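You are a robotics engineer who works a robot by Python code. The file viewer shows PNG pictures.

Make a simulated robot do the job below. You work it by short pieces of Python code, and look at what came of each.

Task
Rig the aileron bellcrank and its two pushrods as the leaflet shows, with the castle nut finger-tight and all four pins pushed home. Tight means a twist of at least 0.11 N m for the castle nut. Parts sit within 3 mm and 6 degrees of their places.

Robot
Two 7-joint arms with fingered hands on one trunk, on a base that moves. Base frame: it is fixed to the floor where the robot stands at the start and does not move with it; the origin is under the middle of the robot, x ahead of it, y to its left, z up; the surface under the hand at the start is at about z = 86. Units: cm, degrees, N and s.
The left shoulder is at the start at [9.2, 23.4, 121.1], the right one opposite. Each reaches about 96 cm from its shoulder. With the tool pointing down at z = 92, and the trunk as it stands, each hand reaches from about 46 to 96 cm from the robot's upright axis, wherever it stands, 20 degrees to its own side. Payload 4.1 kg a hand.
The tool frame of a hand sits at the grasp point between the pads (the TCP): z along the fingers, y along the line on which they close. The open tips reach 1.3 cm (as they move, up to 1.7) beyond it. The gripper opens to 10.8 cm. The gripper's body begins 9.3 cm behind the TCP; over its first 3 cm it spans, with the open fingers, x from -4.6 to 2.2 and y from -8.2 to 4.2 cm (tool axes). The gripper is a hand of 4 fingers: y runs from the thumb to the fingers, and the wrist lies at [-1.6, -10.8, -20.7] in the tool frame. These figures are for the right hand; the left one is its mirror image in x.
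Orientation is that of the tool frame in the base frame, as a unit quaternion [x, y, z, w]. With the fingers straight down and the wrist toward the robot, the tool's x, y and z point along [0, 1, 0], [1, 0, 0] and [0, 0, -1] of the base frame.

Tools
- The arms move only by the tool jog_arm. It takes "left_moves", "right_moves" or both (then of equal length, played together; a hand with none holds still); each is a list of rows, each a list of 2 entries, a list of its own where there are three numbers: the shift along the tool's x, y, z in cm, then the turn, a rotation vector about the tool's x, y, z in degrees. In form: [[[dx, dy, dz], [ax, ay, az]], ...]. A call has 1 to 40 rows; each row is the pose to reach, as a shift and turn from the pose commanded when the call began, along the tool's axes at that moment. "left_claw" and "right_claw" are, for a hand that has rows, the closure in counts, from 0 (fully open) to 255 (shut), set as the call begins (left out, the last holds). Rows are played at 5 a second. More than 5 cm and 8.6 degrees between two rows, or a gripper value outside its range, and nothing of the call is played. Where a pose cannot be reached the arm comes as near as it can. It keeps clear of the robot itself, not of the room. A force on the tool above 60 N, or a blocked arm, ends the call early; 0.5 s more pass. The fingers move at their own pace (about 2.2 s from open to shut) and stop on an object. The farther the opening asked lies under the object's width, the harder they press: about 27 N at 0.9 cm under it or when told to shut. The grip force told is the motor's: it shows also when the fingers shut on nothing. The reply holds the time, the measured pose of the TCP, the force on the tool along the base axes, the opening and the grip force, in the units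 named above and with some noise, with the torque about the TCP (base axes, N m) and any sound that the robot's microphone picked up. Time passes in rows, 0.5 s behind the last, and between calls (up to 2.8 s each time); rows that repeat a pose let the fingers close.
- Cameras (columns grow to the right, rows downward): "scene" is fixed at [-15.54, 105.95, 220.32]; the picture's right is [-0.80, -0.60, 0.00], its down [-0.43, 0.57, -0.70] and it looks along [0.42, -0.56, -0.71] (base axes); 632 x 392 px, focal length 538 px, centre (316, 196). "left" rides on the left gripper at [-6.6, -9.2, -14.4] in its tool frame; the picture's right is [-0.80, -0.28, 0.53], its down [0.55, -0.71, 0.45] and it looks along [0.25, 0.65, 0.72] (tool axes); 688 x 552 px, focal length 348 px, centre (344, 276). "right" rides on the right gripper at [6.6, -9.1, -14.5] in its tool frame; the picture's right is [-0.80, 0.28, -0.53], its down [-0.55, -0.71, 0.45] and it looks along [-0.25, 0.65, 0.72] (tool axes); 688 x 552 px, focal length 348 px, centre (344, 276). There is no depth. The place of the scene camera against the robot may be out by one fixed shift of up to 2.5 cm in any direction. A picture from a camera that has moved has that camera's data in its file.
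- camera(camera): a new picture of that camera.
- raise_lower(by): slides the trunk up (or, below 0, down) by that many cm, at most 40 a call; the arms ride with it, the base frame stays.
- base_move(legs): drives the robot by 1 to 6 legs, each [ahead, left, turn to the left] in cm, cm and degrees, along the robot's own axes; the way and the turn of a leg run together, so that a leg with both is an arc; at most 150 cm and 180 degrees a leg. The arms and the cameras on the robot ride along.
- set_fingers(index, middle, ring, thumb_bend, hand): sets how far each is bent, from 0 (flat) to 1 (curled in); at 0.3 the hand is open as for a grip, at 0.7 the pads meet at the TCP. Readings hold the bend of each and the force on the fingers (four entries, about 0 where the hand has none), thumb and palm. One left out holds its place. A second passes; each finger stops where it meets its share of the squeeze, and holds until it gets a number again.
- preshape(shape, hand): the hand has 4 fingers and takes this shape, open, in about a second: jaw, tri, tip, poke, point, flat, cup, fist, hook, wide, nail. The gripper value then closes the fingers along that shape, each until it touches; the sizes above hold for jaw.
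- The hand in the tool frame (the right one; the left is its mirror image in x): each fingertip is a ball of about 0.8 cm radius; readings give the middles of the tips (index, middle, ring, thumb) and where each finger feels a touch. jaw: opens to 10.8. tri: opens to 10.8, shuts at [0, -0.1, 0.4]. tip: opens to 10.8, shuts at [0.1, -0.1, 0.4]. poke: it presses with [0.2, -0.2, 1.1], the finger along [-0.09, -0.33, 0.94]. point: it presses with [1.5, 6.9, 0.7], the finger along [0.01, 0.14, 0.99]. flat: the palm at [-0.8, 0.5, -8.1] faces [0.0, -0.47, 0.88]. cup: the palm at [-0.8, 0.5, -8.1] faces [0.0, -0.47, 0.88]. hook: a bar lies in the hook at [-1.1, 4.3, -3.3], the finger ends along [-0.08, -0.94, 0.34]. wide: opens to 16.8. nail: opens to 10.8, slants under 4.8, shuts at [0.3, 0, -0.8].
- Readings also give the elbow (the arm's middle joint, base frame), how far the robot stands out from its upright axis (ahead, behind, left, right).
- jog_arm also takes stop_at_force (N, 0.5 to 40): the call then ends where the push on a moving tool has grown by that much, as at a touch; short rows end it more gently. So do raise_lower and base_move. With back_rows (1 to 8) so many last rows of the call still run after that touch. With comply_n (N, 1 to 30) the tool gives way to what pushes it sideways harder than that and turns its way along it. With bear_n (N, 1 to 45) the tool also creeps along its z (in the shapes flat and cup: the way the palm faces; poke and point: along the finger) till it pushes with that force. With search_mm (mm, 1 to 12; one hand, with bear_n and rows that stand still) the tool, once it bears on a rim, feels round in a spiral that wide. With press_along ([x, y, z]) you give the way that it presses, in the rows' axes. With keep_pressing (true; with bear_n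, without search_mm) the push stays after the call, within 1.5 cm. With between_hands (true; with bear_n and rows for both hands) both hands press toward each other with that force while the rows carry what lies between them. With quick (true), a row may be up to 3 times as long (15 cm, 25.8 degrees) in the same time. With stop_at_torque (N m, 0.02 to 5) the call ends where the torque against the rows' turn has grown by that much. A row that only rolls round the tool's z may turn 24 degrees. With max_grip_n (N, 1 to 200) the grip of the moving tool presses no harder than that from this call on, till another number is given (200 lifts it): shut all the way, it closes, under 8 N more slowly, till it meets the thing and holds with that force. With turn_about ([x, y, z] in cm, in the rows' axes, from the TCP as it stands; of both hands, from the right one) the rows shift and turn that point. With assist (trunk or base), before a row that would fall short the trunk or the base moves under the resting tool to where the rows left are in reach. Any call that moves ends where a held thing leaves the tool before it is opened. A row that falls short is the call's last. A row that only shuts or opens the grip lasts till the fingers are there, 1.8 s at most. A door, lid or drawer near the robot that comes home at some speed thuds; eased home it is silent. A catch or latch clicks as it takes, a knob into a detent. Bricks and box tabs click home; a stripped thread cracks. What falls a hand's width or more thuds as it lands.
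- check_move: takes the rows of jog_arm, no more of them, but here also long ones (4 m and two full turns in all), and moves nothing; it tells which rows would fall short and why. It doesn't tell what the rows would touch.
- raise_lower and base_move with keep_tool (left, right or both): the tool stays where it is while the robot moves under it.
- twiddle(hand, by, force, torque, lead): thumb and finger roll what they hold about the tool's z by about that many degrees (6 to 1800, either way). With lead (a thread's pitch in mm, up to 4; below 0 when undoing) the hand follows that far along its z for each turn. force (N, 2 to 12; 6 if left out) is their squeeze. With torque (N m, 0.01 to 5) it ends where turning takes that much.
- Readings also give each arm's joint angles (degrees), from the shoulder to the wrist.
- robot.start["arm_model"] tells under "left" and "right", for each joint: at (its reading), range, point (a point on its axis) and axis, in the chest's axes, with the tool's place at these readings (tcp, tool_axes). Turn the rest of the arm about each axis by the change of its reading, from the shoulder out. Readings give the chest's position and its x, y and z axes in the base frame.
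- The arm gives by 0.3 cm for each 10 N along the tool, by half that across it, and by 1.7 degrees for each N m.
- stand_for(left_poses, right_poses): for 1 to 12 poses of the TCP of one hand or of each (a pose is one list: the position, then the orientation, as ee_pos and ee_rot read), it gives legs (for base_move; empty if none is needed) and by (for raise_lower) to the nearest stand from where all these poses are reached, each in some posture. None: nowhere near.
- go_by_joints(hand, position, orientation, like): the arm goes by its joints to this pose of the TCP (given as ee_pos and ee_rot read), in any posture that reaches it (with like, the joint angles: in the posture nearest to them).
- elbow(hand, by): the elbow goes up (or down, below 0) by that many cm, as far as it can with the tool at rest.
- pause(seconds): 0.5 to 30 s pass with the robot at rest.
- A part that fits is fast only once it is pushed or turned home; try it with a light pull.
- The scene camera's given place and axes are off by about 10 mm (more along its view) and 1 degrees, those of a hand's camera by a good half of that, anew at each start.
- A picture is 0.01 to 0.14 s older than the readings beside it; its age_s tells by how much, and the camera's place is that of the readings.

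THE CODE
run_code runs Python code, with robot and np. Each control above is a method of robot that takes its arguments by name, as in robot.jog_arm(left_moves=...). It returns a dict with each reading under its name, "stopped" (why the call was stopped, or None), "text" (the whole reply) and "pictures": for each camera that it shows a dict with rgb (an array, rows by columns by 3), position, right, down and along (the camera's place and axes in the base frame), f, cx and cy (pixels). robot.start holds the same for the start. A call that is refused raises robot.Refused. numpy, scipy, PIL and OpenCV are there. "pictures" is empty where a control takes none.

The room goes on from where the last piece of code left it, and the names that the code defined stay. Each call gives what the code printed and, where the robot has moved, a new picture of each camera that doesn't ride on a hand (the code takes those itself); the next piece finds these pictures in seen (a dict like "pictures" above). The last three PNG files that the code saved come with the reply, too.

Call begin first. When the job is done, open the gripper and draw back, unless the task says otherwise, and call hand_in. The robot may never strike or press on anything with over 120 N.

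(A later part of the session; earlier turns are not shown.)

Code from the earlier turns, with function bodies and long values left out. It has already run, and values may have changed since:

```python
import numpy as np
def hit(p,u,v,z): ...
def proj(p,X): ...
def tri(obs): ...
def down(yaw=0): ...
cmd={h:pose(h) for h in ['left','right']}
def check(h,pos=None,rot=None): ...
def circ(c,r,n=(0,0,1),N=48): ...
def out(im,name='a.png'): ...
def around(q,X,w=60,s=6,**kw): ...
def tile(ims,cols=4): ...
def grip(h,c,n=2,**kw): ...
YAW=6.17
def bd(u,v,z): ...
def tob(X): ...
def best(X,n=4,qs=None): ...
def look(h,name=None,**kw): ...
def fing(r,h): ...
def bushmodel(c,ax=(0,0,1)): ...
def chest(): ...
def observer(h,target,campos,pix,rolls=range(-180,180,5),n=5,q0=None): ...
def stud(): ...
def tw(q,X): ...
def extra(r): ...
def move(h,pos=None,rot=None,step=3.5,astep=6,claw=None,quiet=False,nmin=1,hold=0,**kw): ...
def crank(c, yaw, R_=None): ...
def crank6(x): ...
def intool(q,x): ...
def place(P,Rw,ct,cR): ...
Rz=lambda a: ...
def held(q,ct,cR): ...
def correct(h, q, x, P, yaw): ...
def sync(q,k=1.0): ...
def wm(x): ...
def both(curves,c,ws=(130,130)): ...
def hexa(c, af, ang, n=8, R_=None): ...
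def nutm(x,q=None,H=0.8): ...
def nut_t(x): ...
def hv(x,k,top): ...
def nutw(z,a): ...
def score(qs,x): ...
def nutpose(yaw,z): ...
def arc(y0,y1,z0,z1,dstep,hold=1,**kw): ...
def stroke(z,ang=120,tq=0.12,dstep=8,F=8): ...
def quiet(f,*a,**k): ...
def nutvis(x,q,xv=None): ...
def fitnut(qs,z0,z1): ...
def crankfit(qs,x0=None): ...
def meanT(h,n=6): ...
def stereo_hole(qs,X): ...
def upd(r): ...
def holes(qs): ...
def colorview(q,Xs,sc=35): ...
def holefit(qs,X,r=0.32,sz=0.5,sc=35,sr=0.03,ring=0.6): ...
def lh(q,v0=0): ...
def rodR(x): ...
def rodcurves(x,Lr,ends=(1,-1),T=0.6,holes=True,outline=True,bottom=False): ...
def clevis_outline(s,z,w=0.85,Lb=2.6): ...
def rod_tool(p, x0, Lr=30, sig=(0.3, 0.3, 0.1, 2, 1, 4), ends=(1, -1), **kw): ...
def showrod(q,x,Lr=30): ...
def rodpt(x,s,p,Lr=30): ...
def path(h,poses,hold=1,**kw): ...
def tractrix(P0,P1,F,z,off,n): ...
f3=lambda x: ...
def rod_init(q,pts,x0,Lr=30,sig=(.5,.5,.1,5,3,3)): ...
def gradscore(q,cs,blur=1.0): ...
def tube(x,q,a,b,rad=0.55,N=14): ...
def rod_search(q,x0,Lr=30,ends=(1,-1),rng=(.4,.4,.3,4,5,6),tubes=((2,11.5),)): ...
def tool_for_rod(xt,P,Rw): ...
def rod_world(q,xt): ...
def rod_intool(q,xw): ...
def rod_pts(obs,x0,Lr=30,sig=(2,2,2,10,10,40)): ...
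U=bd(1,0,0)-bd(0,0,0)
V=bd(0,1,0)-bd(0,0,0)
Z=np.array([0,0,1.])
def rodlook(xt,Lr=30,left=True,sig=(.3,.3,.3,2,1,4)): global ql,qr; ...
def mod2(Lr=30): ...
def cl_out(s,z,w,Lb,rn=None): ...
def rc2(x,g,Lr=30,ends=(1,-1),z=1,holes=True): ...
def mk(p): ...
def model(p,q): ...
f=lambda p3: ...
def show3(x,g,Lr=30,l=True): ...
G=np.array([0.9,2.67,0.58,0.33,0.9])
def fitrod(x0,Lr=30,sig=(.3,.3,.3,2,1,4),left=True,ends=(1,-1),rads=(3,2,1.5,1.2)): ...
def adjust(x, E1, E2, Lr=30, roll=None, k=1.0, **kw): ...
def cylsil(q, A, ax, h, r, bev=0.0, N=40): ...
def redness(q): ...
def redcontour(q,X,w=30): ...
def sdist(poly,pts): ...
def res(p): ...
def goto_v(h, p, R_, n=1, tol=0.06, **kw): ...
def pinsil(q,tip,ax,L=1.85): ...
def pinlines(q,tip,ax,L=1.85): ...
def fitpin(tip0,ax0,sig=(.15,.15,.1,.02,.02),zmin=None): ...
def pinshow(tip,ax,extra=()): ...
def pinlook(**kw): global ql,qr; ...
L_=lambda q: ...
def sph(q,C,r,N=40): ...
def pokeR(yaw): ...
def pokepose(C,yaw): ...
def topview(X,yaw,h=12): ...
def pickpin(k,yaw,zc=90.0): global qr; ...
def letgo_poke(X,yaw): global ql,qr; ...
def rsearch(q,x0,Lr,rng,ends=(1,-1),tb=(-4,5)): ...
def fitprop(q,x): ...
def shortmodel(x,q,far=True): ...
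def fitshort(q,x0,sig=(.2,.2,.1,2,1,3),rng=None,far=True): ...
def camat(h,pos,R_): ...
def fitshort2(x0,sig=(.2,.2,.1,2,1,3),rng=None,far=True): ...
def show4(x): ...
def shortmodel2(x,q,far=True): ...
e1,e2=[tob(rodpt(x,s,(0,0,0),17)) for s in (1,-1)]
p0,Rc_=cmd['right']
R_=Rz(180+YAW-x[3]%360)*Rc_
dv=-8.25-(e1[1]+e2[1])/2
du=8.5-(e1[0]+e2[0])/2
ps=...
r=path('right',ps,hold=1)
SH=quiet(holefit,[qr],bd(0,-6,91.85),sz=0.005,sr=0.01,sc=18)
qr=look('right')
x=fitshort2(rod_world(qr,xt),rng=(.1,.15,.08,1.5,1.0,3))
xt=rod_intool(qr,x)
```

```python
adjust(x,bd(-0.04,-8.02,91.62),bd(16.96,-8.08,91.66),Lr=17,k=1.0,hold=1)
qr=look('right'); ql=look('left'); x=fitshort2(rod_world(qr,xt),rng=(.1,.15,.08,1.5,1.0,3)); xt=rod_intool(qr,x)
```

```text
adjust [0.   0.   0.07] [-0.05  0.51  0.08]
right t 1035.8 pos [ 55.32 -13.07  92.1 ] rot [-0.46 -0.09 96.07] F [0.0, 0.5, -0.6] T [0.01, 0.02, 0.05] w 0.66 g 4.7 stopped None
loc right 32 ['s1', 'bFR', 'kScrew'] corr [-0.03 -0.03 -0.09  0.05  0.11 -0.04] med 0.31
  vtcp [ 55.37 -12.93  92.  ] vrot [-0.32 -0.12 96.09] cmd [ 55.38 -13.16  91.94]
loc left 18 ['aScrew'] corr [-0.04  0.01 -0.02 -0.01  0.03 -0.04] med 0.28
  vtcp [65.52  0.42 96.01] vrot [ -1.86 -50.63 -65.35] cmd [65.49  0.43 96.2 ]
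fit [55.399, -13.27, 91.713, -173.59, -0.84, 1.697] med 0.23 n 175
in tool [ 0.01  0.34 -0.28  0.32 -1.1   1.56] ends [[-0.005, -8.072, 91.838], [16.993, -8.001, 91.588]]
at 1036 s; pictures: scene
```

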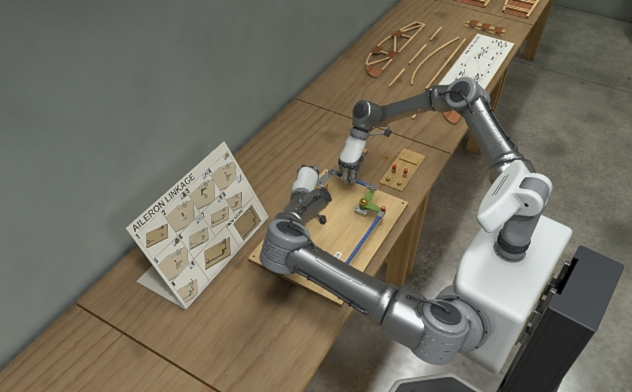

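```python
r=move('right',cmd['right'][0]+0.5*V-0.04*Z,step=0.07,hold=2); fing(r,'right')
qr=look('right'); ql=look('left'); x=fitshort2(rod_world(qr,xt),rng=(.1,.25,.08,2,1.2,4)); xt=rod_intool(qr,x)
out(show4(x))
```

```text
right t 1038.3 pos [ 55.22 -12.5   91.92] rot [-0.46 -0.09 96.07] F [-0.1, -0.4, -1.0] T [0.0, -0.01, -0.01] w 0.59 g 4.8 stopped None
  w 0.59 g 4.8 ff [2.5, 2.2, 0.0, 0.0, 4.6, 0.0] tips [[0.95, 0.76, 0.48], [-0.95, 0.93, 0.49], [-2.72, -0.5, -7.02], [-0.01, -1.61, 0.29]]
loc right 36 ['s1', 'bFR', 'kScrew'] corr [-0.02 -0.03 -0.02  0.04  0.07 -0.04] med 0.3
  vtcp [ 55.32 -12.46  91.98] vrot [-0.32 -0.14 96.1 ] cmd [ 55.33 -12.67  91.9 ]
loc left 20 ['aScrew'] corr [-0.03  0.03 -0.02 -0.04  0.03 -0.09] med 0.49
  vtcp [65.53  0.43 96.  ] vrot [ -1.91 -50.64 -65.38] cmd [65.49  0.43 96.2 ]
fit [55.34, -12.813, 91.698, -173.087, -0.421, 1.709] med 0.24 n 181
in tool [ 0.02  0.35 -0.28  0.82 -0.71  1.58] ends [[-0.014, -7.686, 91.76], [16.984, -7.466, 91.635]]
at 1038 s; pictures: scene, a.png
```

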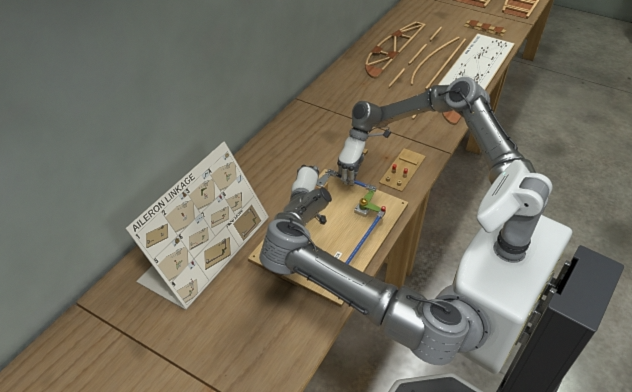

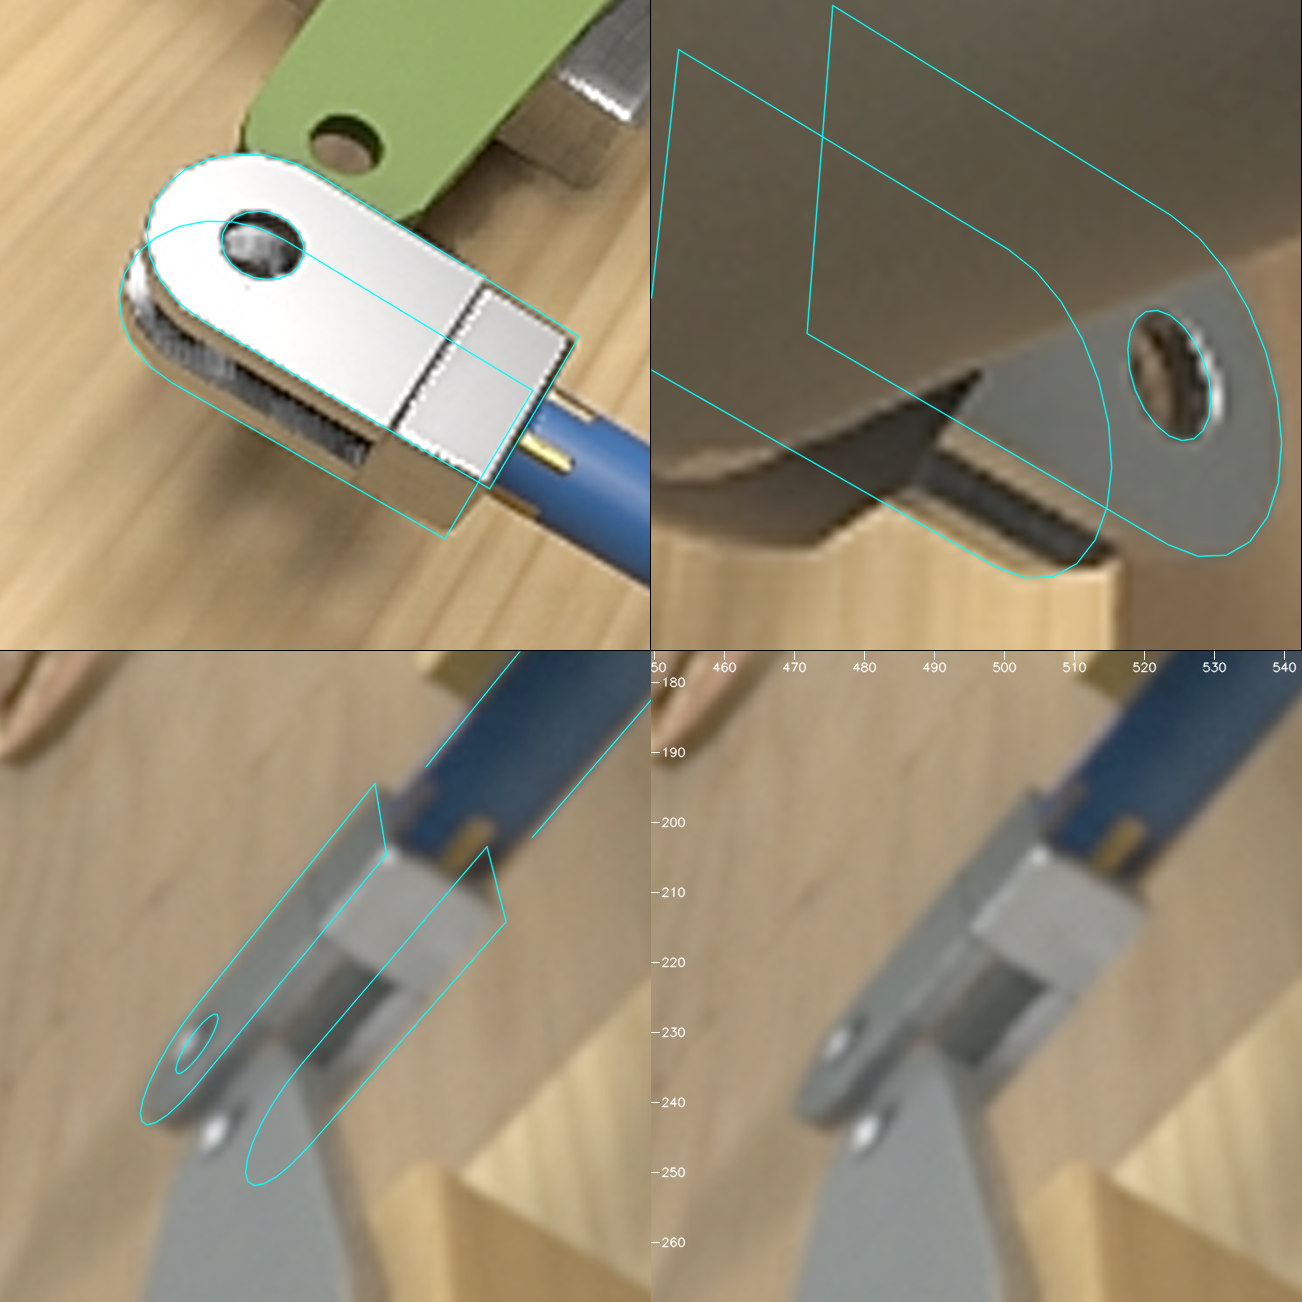

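```python
r=move('right',cmd['right'][0]+0.6*V-0.03*Z,step=0.12,hold=1); fing(r,'right')
qr=look('right'); ql=look('left'); x=fitshort2(rod_world(qr,xt),rng=(.1,.25,.08,2,1.2,4)); xt=rod_intool(qr,x)
e1,e2=[tob(rodpt(x,s,(0,0,0),17)) for s in (1,-1)]
if abs(e1[1]-e2[1])<0.4:
    r=move('right',cmd['right'][0]+(-6.03-(e1[1]+e2[1])/2)*V+(8.47-(e1[0]+e2[0])/2)*U-0.05*Z,step=0.15,hold=1); fing(r,'right')
    qr=look('right'); ql=look('left'); x=fitshort2(rod_world(qr,xt),rng=(.1,.25,.08,2,1.2,4)); xt=rod_intool(qr,x)
out(show4(x))
```

```text
right t 1040.2 pos [ 55.22 -11.88  91.94] rot [-0.46 -0.09 96.07] F [0.4, 0.6, -0.7] T [0.04, -0.01, -0.03] w 0.5 g 4.7 stopped None
  w 0.5 g 4.7 ff [2.6, 2.2, 0.1, 0.0, 4.8, 0.0] tips [[0.95, 0.76, 0.48], [-0.97, 0.75, 0.47], [-2.72, -0.5, -7.02], [-0.06, -1.58, 0.53]]
loc right 39 ['s1', 'bFR', 'kScrew'] corr [-0.04 -0.1  -0.07 -0.01  0.07  0.04] med 0.39
  vtcp [ 55.23 -11.84  91.94] vrot [-0.35 -0.16 96.09] cmd [ 55.26 -12.07  91.87]
loc left 18 ['aScrew'] corr [-0.04  0.03 -0.02 -0.03  0.03 -0.04] med 0.35
  vtcp [65.52  0.43 96.01] vrot [ -1.88 -50.63 -65.34] cmd [65.49  0.43 96.2 ]
fit [55.26, -12.205, 91.627, -173.849, -0.075, -2.461] med 0.26 n 179
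in tool [ 0.01  0.37 -0.31  0.06 -0.39 -2.6 ] ends [[-0.029, -6.96, 91.638], [16.971, -6.965, 91.616]]
right t 1042.3 pos [ 54.99 -10.99  91.97] rot [-0.46 -0.09 96.07] F [-0.1, -0.1, 0.0] T [0.01, -0.02, 0.01] w 0.57 g 4.9 stopped None
  w 0.57 g 4.9 ff [2.3, 2.1, 0.1, 0.0, 4.6, 0.1] tips [[0.89, 0.77, 0.41], [-0.99, 0.87, 0.44], [-2.72, -0.5, -7.02], [0.03, -1.6, 0.28]]
loc right 36 ['s1', 'kScrew'] corr [-0.1   0.02  0.07  0.05  0.03 -0.07] med 0.27
  vtcp [ 55.15 -10.95  91.84] vrot [-0.32 -0.14 96.06] cmd [ 55.16 -11.14  91.82]
loc left 20 ['aScrew'] corr [-0.03  0.03 -0.02 -0.02  0.03 -0.08] med 0.26
  vtcp [65.53  0.42 96.  ] vrot [ -1.89 -50.63 -65.38] cmd [65.49  0.43 96.2 ]
fit [55.177, -11.292, 91.556, -174.252, -0.071, 0.168] med 0.21 n 181
in tool [ 0.01  0.35 -0.29 -0.32 -0.35  0.04] ends [[-0.014, -5.984, 91.567], [16.986, -6.109, 91.546]]
at 1042 s; pictures: scene, a.png
```

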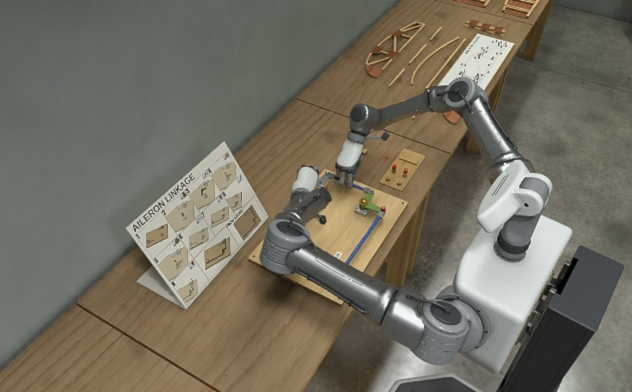

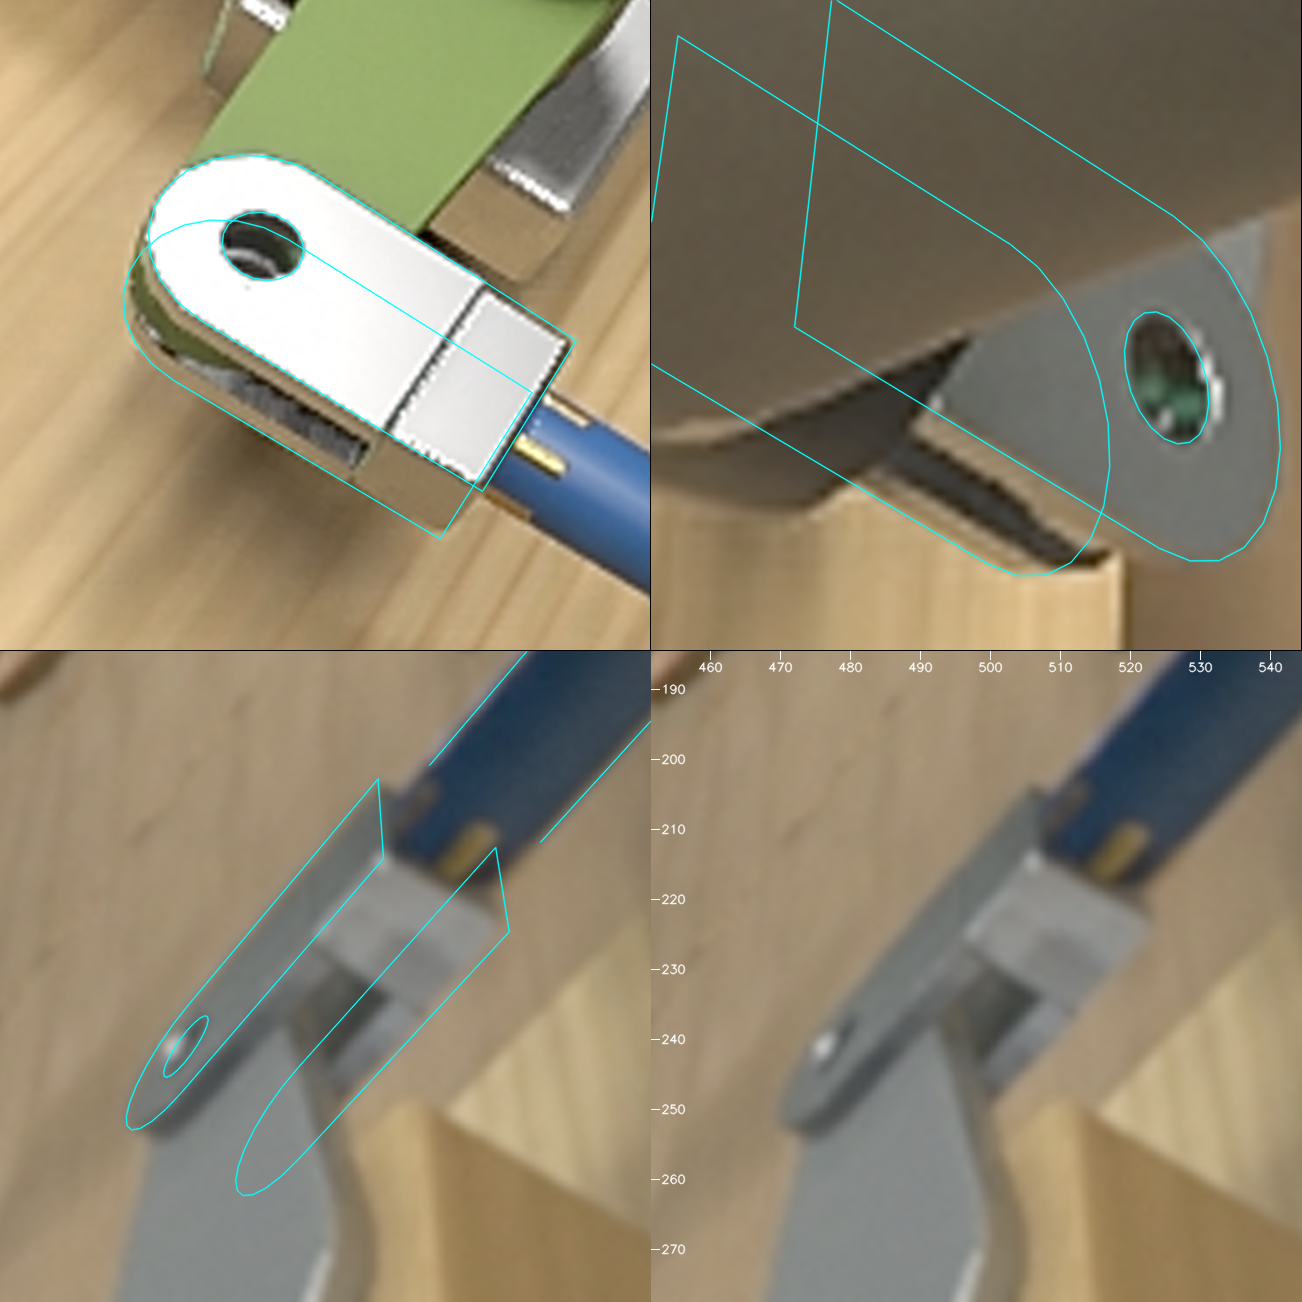

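```python
r=grip('right',190,5); fing(r,'right')
qr=look('right'); ql=look('left'); x=fitshort2(x,rng=(.1,.25,.03,2,.2,2),far=False); xshort=x.copy()
move('right',cmd['right'][0]+6*Z,step=1.0)
CS=bd(0,-6,92.15); AH=bd(17,-6,92.17)
p,R_=topview(CS,70,20); print(p,tob(p),check('right',p,R_))
p2,R2=topview(AH,10,20); print(p2,tob(p2),check('right',p2,R2))
```

```text
w 2.8 g 0.0 ff [0.0, 0.1, 0.1, 0.0, 0.1, 0.0] tips [[0.92, 2.13, 0.41], [-0.78, 2.09, 0.42], [-2.69, -0.84, -5.97], [-0.04, -2.23, 0.29]]
loc right 36 ['s1', 'kScrew'] corr [-0.08  0.02  0.05  0.07  0.04 -0.05] med 0.29
  vtcp [ 55.14 -10.94  91.84] vrot [-0.3  -0.13 96.08] cmd [ 55.16 -11.14  91.82]
loc left 19 ['aScrew'] corr [-0.02  0.04 -0.03 -0.06  0.03 -0.11] med 0.29
  vtcp [65.54  0.42 96.01] vrot [ -1.94 -50.65 -65.39] cmd [65.49  0.43 96.2 ]
fit [55.179, -11.283, 91.56, -174.005, -0.013, 0.532] med 0.24 n 149
in tool [ 0.    0.34 -0.28 -0.08 -0.28  0.42] ends [[-0.011, -6.012, 91.562], [16.989, -6.064, 91.558]]
right t 1046.4 pos [ 55.24 -10.88  97.8 ] rot [-0.46 -0.09 96.07] F [-0.8, 0.4, 0.2] T [0.0, -0.02, -0.03] w 2.8 g 0.1 stopped None
[56.09 -5.82 97.74] [ 9.99 -0.7  97.74] True
[ 73.81 -15.26  97.76] [ 26.58 -12.    97.76] True
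at 1046 s; pictures: scene
```

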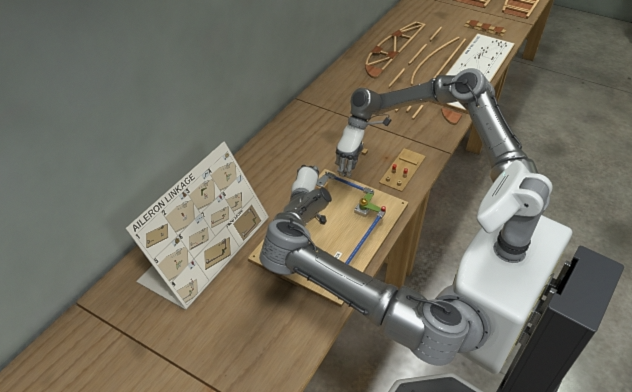

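```python
move('right',cmd['right'][0]+2*Z)
pickpin('pin2',70)
R_=down(45)
print(check('right',np.r_[AH[:2],96.3],R_))
move('right',np.r_[bd(16,-9,0)[:2],100],R_,step=2.5)
r=move('right',np.r_[AH[:2],96.3],R_,step=1.2,hold=1); fing(r,'right')
qr=look('right'); ql=look('left','l.png')
out(tile([around(qr,qr['vtcp']-[0,0,2],80,8,gamma=0.7),around(ql,qr['vtcp']-[0,0,3.0],80,8,gamma=0.7)],2))
```

```text
right t 1047.1 pos [ 55.14 -10.93 100.04] rot [-0.46 -0.09 96.07] F [-0.6, -0.6, -0.3] T [0.05, 0.01, -0.01] w 2.8 g 0.0 stopped None
right t 1048.9 pos [ 48.17 -30.41  99.  ] rot [ 0.   -0.17 70.08] F [-0.4, 0.0, 0.4] T [-0.06, -0.01, 0.0] w 2.89 g 0.1 stopped None
right t 1050.2 pos [ 48.27 -30.52  92.52] rot [-0.35  0.   69.61] F [0.0, 0.0, 1.3] T [-0.03, -0.01, 0.0] w 2.89 g 0.1 stopped None
loc right 23 ['s2', 'aScrew', 'bNR'] corr [-0.06 -0.09 -0.01  0.09  0.05 -0.01] med 0.52
  vtcp [ 48.25 -30.49  92.56] vrot [-0.28 -0.07 69.67] cmd [ 48.4  -30.76  92.5 ]
fit [48.46, -30.544] med 0.33 n 24
pin at [ 48.46 -30.54] [0.04 0.06]
right t 1051.4 pos [ 48.54 -30.88  90.01] rot [ 0.   -0.17 70.19] F [0.3, 0.0, -0.6] T [-0.02, 0.0, 0.0] w 2.89 g 0.1 stopped None
loc right 17 ['s2', 'aScrew', 'bNR'] corr [-0.09  0.04  0.08  0.07  0.1   0.  ] med 0.38
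  vtcp [ 48.45 -30.78  90.01] vrot [ 0.09 -0.06 70.16] cmd [ 48.4  -30.76  90.  ]
  w 0.85 g 5.4 ff [3.3, 4.6, 0.0, 0.0, 3.1, 0.1] tips [[1.01, 0.97, 0.4], [-0.89, 0.79, 0.38], [-2.77, -0.53, -7.02], [-0.01, -1.27, 0.24]]
right t 1054.5 pos [ 48.57 -30.85  90.06] rot [-0.09 -0.09 70.08] F [0.8, 1.2, -0.6] T [-0.02, -0.01, 0.04] w 0.85 g 5.4 stopped None
right t 1056.4 pos [ 48.37 -30.84  92.33] rot [-0.17  0.   70.19] F [0.2, -0.3, 0.8] T [0.01, -0.01, 0.0] w 0.85 g 4.7 stopped None
right t 1057.7 pos [ 48.27 -30.78 100.15] rot [-0.09 -0.09 70.19] F [-0.1, -0.3, 0.3] T [-0.03, -0.01, 0.0] w 0.84 g 4.6 stopped None
  w 0.84 g 4.6 ff [3.3, 1.8, 0.1, 0.1, 3.4, 0.0] tips [[1.01, 0.97, 0.4], [-0.89, 0.79, 0.38], [-2.77, -0.53, -7.02], [-0.01, -1.27, 0.24]]
loc right 46 ['s2', 'aScrew', 'bNR'] corr [-0.06 -0.05 -0.04  0.06  0.14  0.02] med 0.28
  vtcp [ 48.38 -30.74 100.06] vrot [-0.05 -0.08 70.13] cmd [ 48.4  -30.76 100.  ]
True
right t 1060.2 pos [ 62.95 -13.39 100.1 ] rot [ 0.17  0.   45.08] F [0.4, -0.5, 0.2] T [0.03, -0.02, 0.0] w 0.73 g 4.7 stopped None
right t 1061.9 pos [ 63.64 -10.47  96.38] rot [ 0.17 -0.17 45.08] F [-0.2, 0.4, 0.3] T [0.0, -0.03, 0.0] w 0.96 g 5.3 stopped None
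  w 0.96 g 5.3 ff [3.6, 2.4, 0.0, 0.1, 3.3, 0.1] tips [[0.9, 1.12, 0.42], [-0.89, 0.79, 0.38], [-2.74, -0.59, -6.99], [-0.04, -1.29, 0.22]]
loc right 20 ['bFR', 'aScrew'] corr [-0.09  0.05  0.01  0.05  0.02  0.09] med 0.14
  vtcp [ 63.7  -10.38  96.32] vrot [ 0.32  0.01 45.16] cmd [ 63.64 -10.33  96.3 ]
loc left 24 ['aScrew'] corr [-0.02  0.03 -0.03 -0.09  0.05 -0.08] med 0.38
  vtcp [65.53  0.41 96.01] vrot [ -1.95 -50.66 -65.36] cmd [65.49  0.43 96.2 ]
at 1062 s; pictures: scene, l.png, a.png
```

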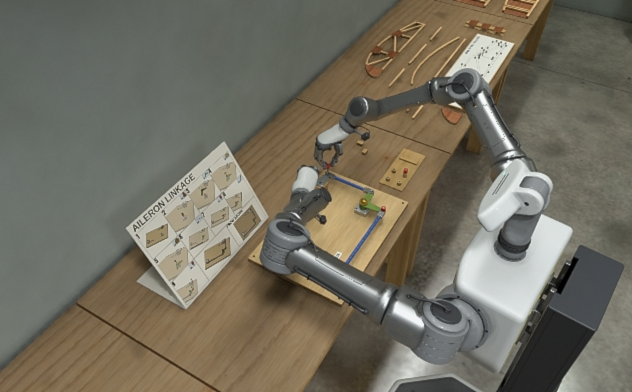

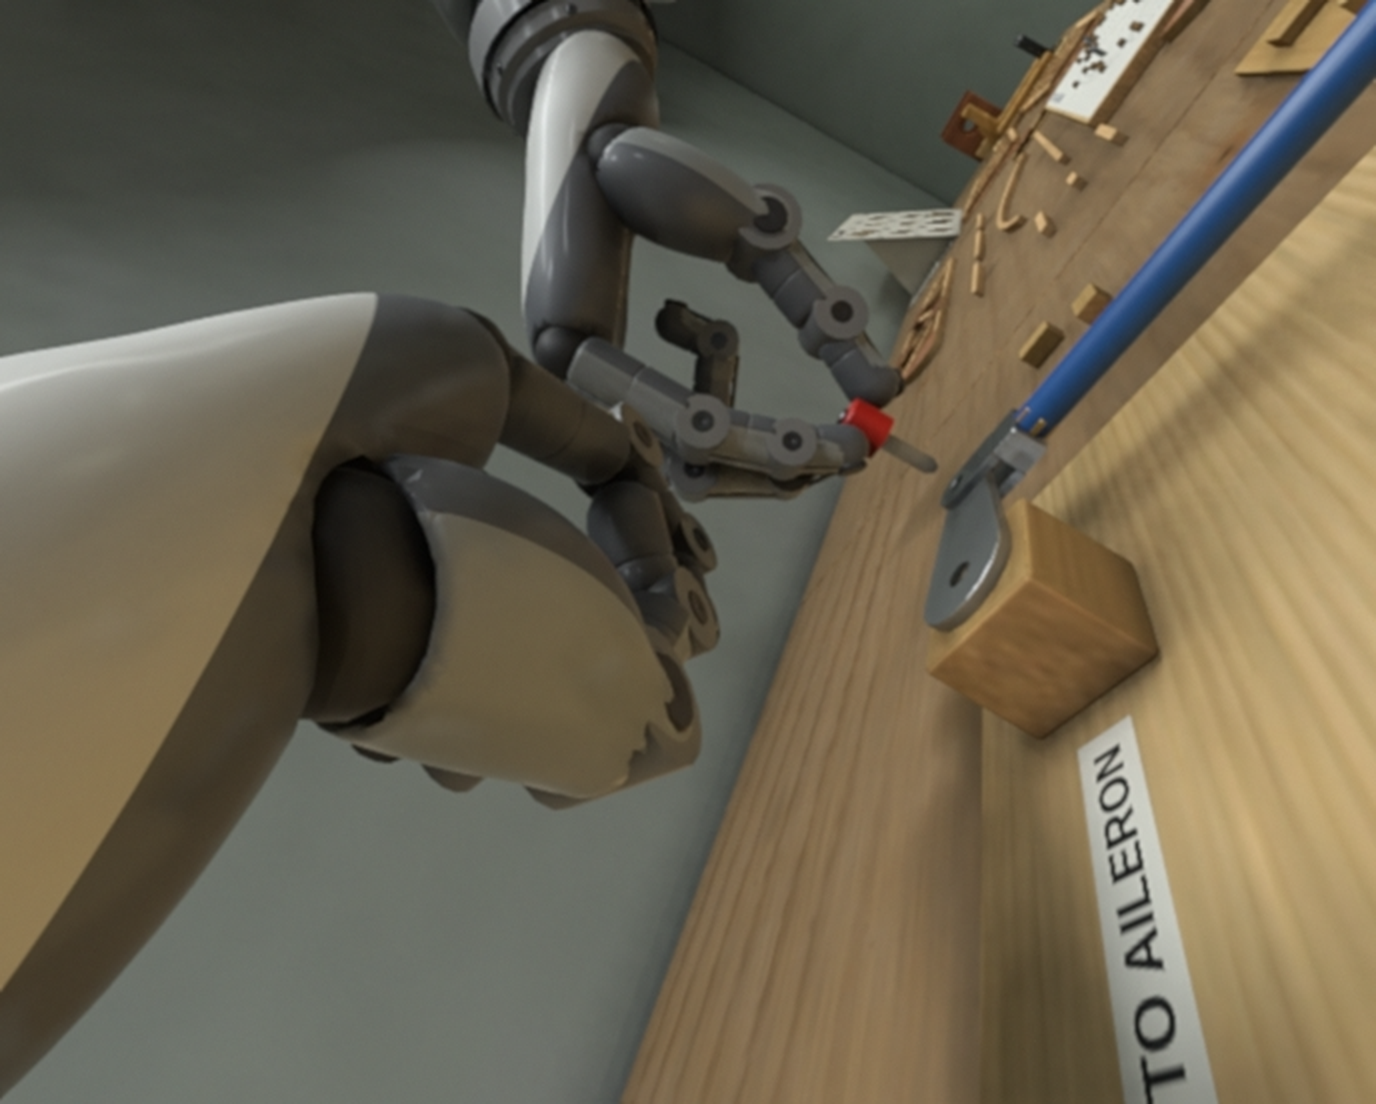

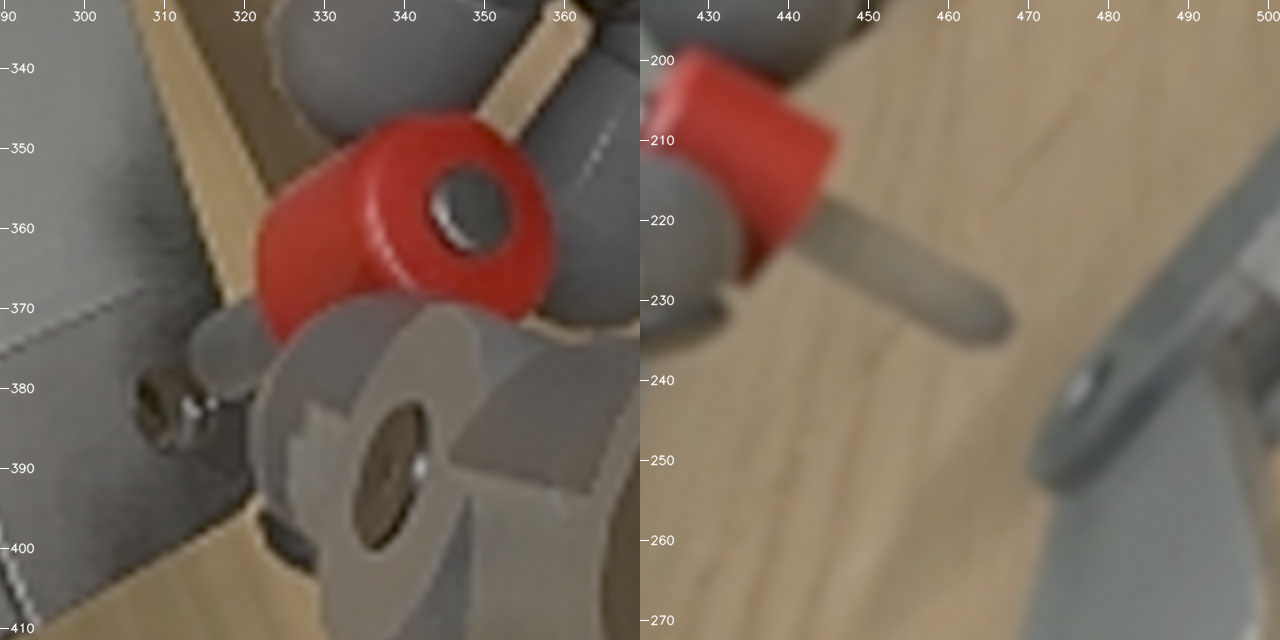

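```python
tip,e=tri([(ql,466.8,233.8),(qr,315.8,376.7)]); print(tob(tip),e)
Hh,e=tri([(qr,311,382.3),(ql,478,240.5)]); print('hole',tob(Hh),e,tob(hit(qr,311,382.3,92.16)))
btn=hit(qr,348.8,357.3,tip[2]+3.45); print('button',tob(btn)); ax=(btn-tip)/np.linalg.norm(btn-tip)
tipT=qr['vrot'].inv().apply(tip-qr['vtcp']); axT=qr['vrot'].inv().apply(ax); print(tipT,axT)
tgt=Hh+0.03*V+0.25*Z
move('right',cmd['right'][0]+tgt-tip,step=0.3,hold=1)
tip,ax=pinlook(); print('tgt',tob(tgt))
out(pinshow(tip,ax,[circ(Hh,.33)]))
```

```text
[16.88 -5.93 93.08] [[-0.2, 0.1], [-0.1, 0.1]]
hole [16.96 -6.08 92.21] [[-0.2, 0.2], [-0.2, 0.1]] [17.   -6.08 92.16]
button [16.97 -5.83 96.53]
[ 0.19 -0.06  3.24] [ 0.01  0.04 -1.  ]
right t 1063.2 pos [ 63.62 -10.45  95.76] rot [ 0.17 -0.17 45.08] F [-0.7, 0.0, -0.2] T [-0.03, 0.03, -0.06] w 0.82 g 4.7 stopped None
loc right 22 ['bFR', 'aScrew'] corr [-0.03 -0.1   0.01  0.    0.08  0.08] med 0.22
  vtcp [ 63.76 -10.45  95.7 ] vrot [ 0.28 -0.07 45.15] cmd [ 63.73 -10.45  95.68]
loc left 24 ['aScrew'] corr [-0.02  0.03 -0.03 -0.08  0.03 -0.09] med 0.56
  vtcp [65.53  0.43 96.  ] vrot [ -1.95 -50.67 -65.37] cmd [65.49  0.43 96.2 ]
fit [63.674, -10.359, 92.392, -0.004, 0.023] med 0.39 n 47
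tip [17.03 -6.03 92.39] ax [-0.    0.02  1.  ]
tgt [16.96 -6.05 92.46]
at 1063 s; pictures: scene, a.png
```

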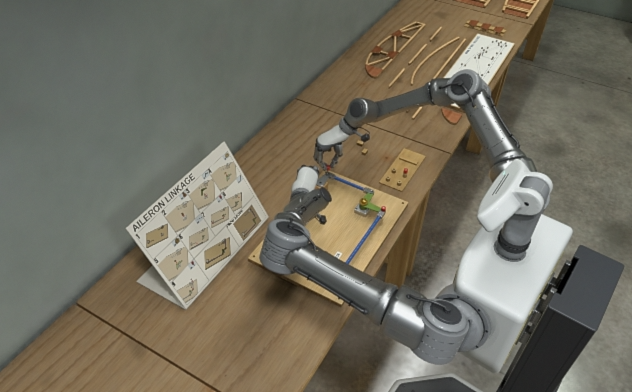

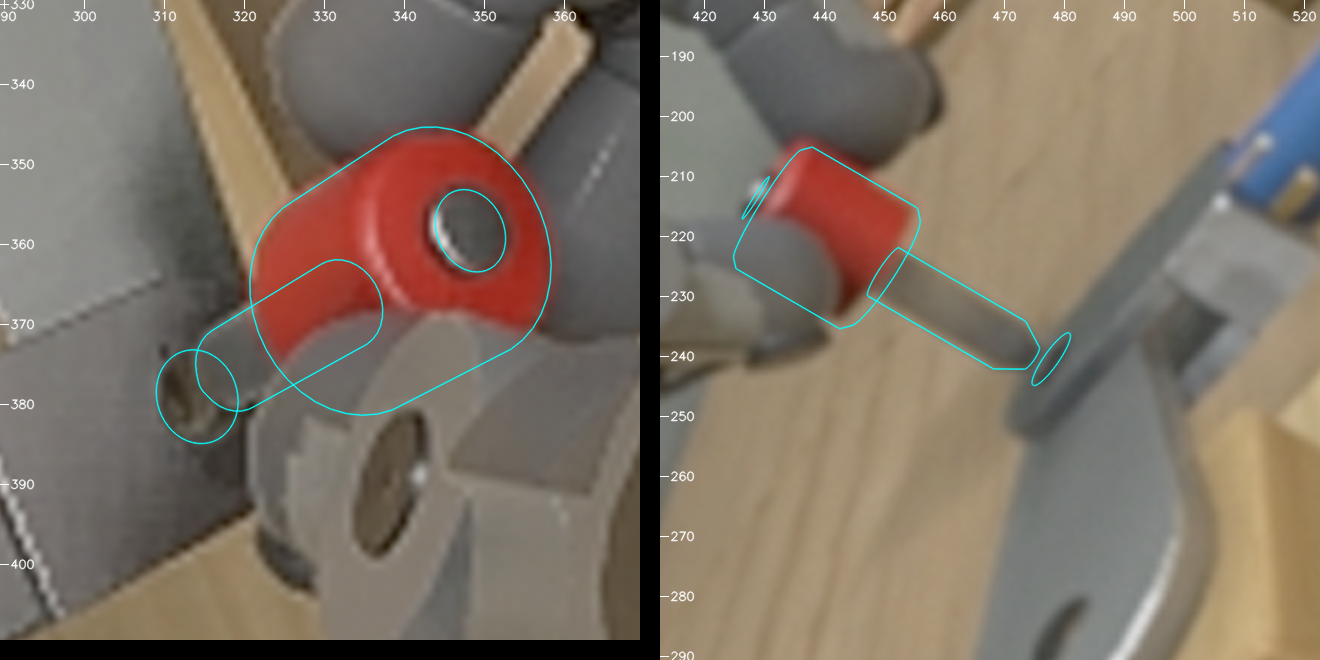

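```python
p0,R_=cmd['right']; s_=-0.03*U+0.02*V
ps=[(p0-0.2*Z+s_,R_),(p0-0.4*Z+s_,R_)]+[(p0-a*Z+s_,R_) for a in np.arange(0.5,1.9,0.125)]
r=path('right',ps,hold=1,stop_at_force=9); fing(r,'right'); extra(r)
tip,ax=pinlook(zmin=1)
out(pinshow(tip,ax,[circ(AH,.33)]))
```

```text
right t 1066.7 pos [ 63.62 -10.39  94.11] rot [ 0.25 -0.25 45.08] F [0.9, -0.7, 4.8] T [0.04, 0.01, 0.01] w 0.82 g 6.9 stopped None
  w 0.82 g 6.9 ff [5.0, 3.0, 0.0, 0.0, 5.3, 0.0] tips [[0.93, 1.02, 0.38], [-0.89, 0.79, 0.38], [-2.75, -0.44, -7.09], [0.04, -1.3, 0.27]]
[]
loc right 18 ['bFR', 'aScrew'] corr [ 0.1   0.01 -0.04  0.06 -0.01 -0.01] med 0.15
  vtcp [ 63.75 -10.44  94.03] vrot [ 0.32 -0.21 45.17] cmd [ 63.69 -10.43  93.8 ]
loc left 22 ['aScrew'] corr [-0.03  0.04 -0.02 -0.08  0.07 -0.04] med 0.39
  vtcp [65.51  0.46 96.02] vrot [ -1.94 -50.64 -65.31] cmd [65.49  0.43 96.2 ]
fit [63.614, -10.366, 90.841, 0.022, 0.027] med 0.24 n 28
tip [16.97 -6.03 90.84] ax [0.02 0.03 1.  ]
at 1067 s; pictures: scene, a.png
```

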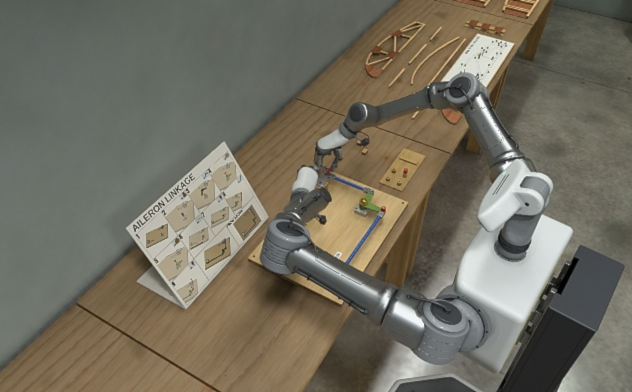

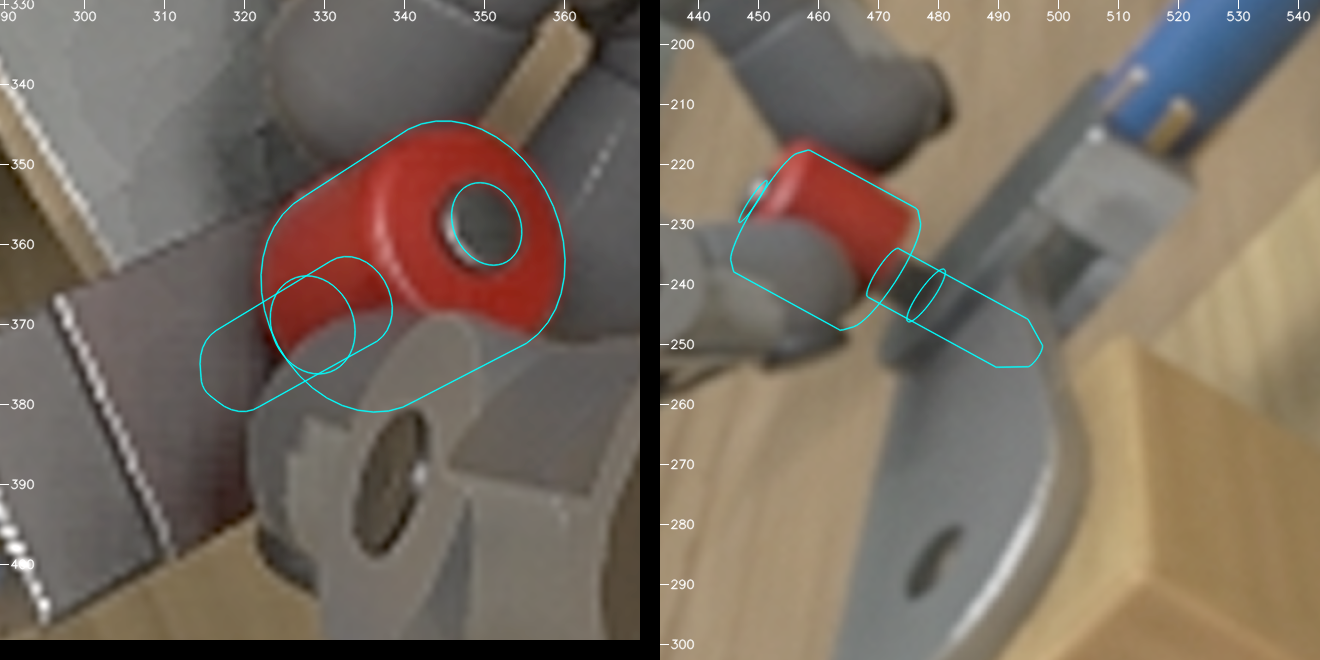

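```python
X=bd(16.99,-6.0,92.17)
q0,C=letgo_poke(X,45)
out(tile([around(q0[0],X+Z,80,8,gamma=.7),around(q0[1],X+Z,80,8,gamma=.7),around(qr,C,80,8,gamma=0.6,lines=[proj(qr,sph(qr,C,.68))]),around(ql,C-Z,80,8,gamma=0.6,lines=[proj(ql,sph(ql,C,.68))])],2))
```

```text
right t 1067.7 pos [ 63.61 -10.39  94.14] rot [ 0.25 -0.25 45.08] F [1.4, 0.0, 1.9] T [0.01, 0.0, 0.01] w 0.85 g 4.7 stopped None
right t 1071.3 pos [ 63.61 -10.51  98.07] rot [ 0.25 -0.25 45.08] F [0.2, 0.2, 0.3] T [0.03, 0.0, -0.03] w 3.13 g 0.1 stopped None
  w 0.01 g 0.0 ff [0.1, 0.1, 0.0, 0.0, 0.1, 0.2] tips [[0.23, 0.11, 0.31], [-0.95, -0.33, -5.13], [-2.69, -0.83, -5.94], [0.64, -0.33, -4.39]]
loc right 18 ['bFR', 'aScrew'] corr [ 0.02 -0.09 -0.09 -0.04  0.03  0.05] med 0.15
  vtcp [ 63.69 -10.47  98.06] vrot [ 0.33 -0.12 45.17] cmd [ 63.69 -10.43  98.05]
loc left 19 ['aScrew'] corr [-0.03  0.04 -0.03 -0.09  0.06 -0.07] med 0.42
  vtcp [65.53  0.44 96.  ] vrot [ -1.95 -50.64 -65.34] cmd [65.49  0.43 96.2 ]
right t 1075.3 pos [ 63.85 -10.78  95.96] rot [  8.42 -13.09  44.93] F [-0.6, 0.0, 0.2] T [-0.01, 0.01, -0.02] w 0.01 g 0.0 stopped None
loc right 25 ['bFR', 'aScrew'] corr [0.04 0.03 0.02 0.05 0.09 0.01] med 0.21
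  vtcp [ 63.88 -10.62  95.98] vrot [  8.42 -13.13  44.89] cmd [ 63.83 -10.63  95.91]
loc left 24 ['aScrew'] corr [-0.02  0.03 -0.03 -0.08  0.05 -0.09] med 0.5
  vtcp [65.54  0.46 96.  ] vrot [ -1.98 -50.66 -65.35] cmd [65.49  0.43 96.2 ]
finger [17.04 -6.   95.74]
at 1075 s; pictures: scene, a.png
```

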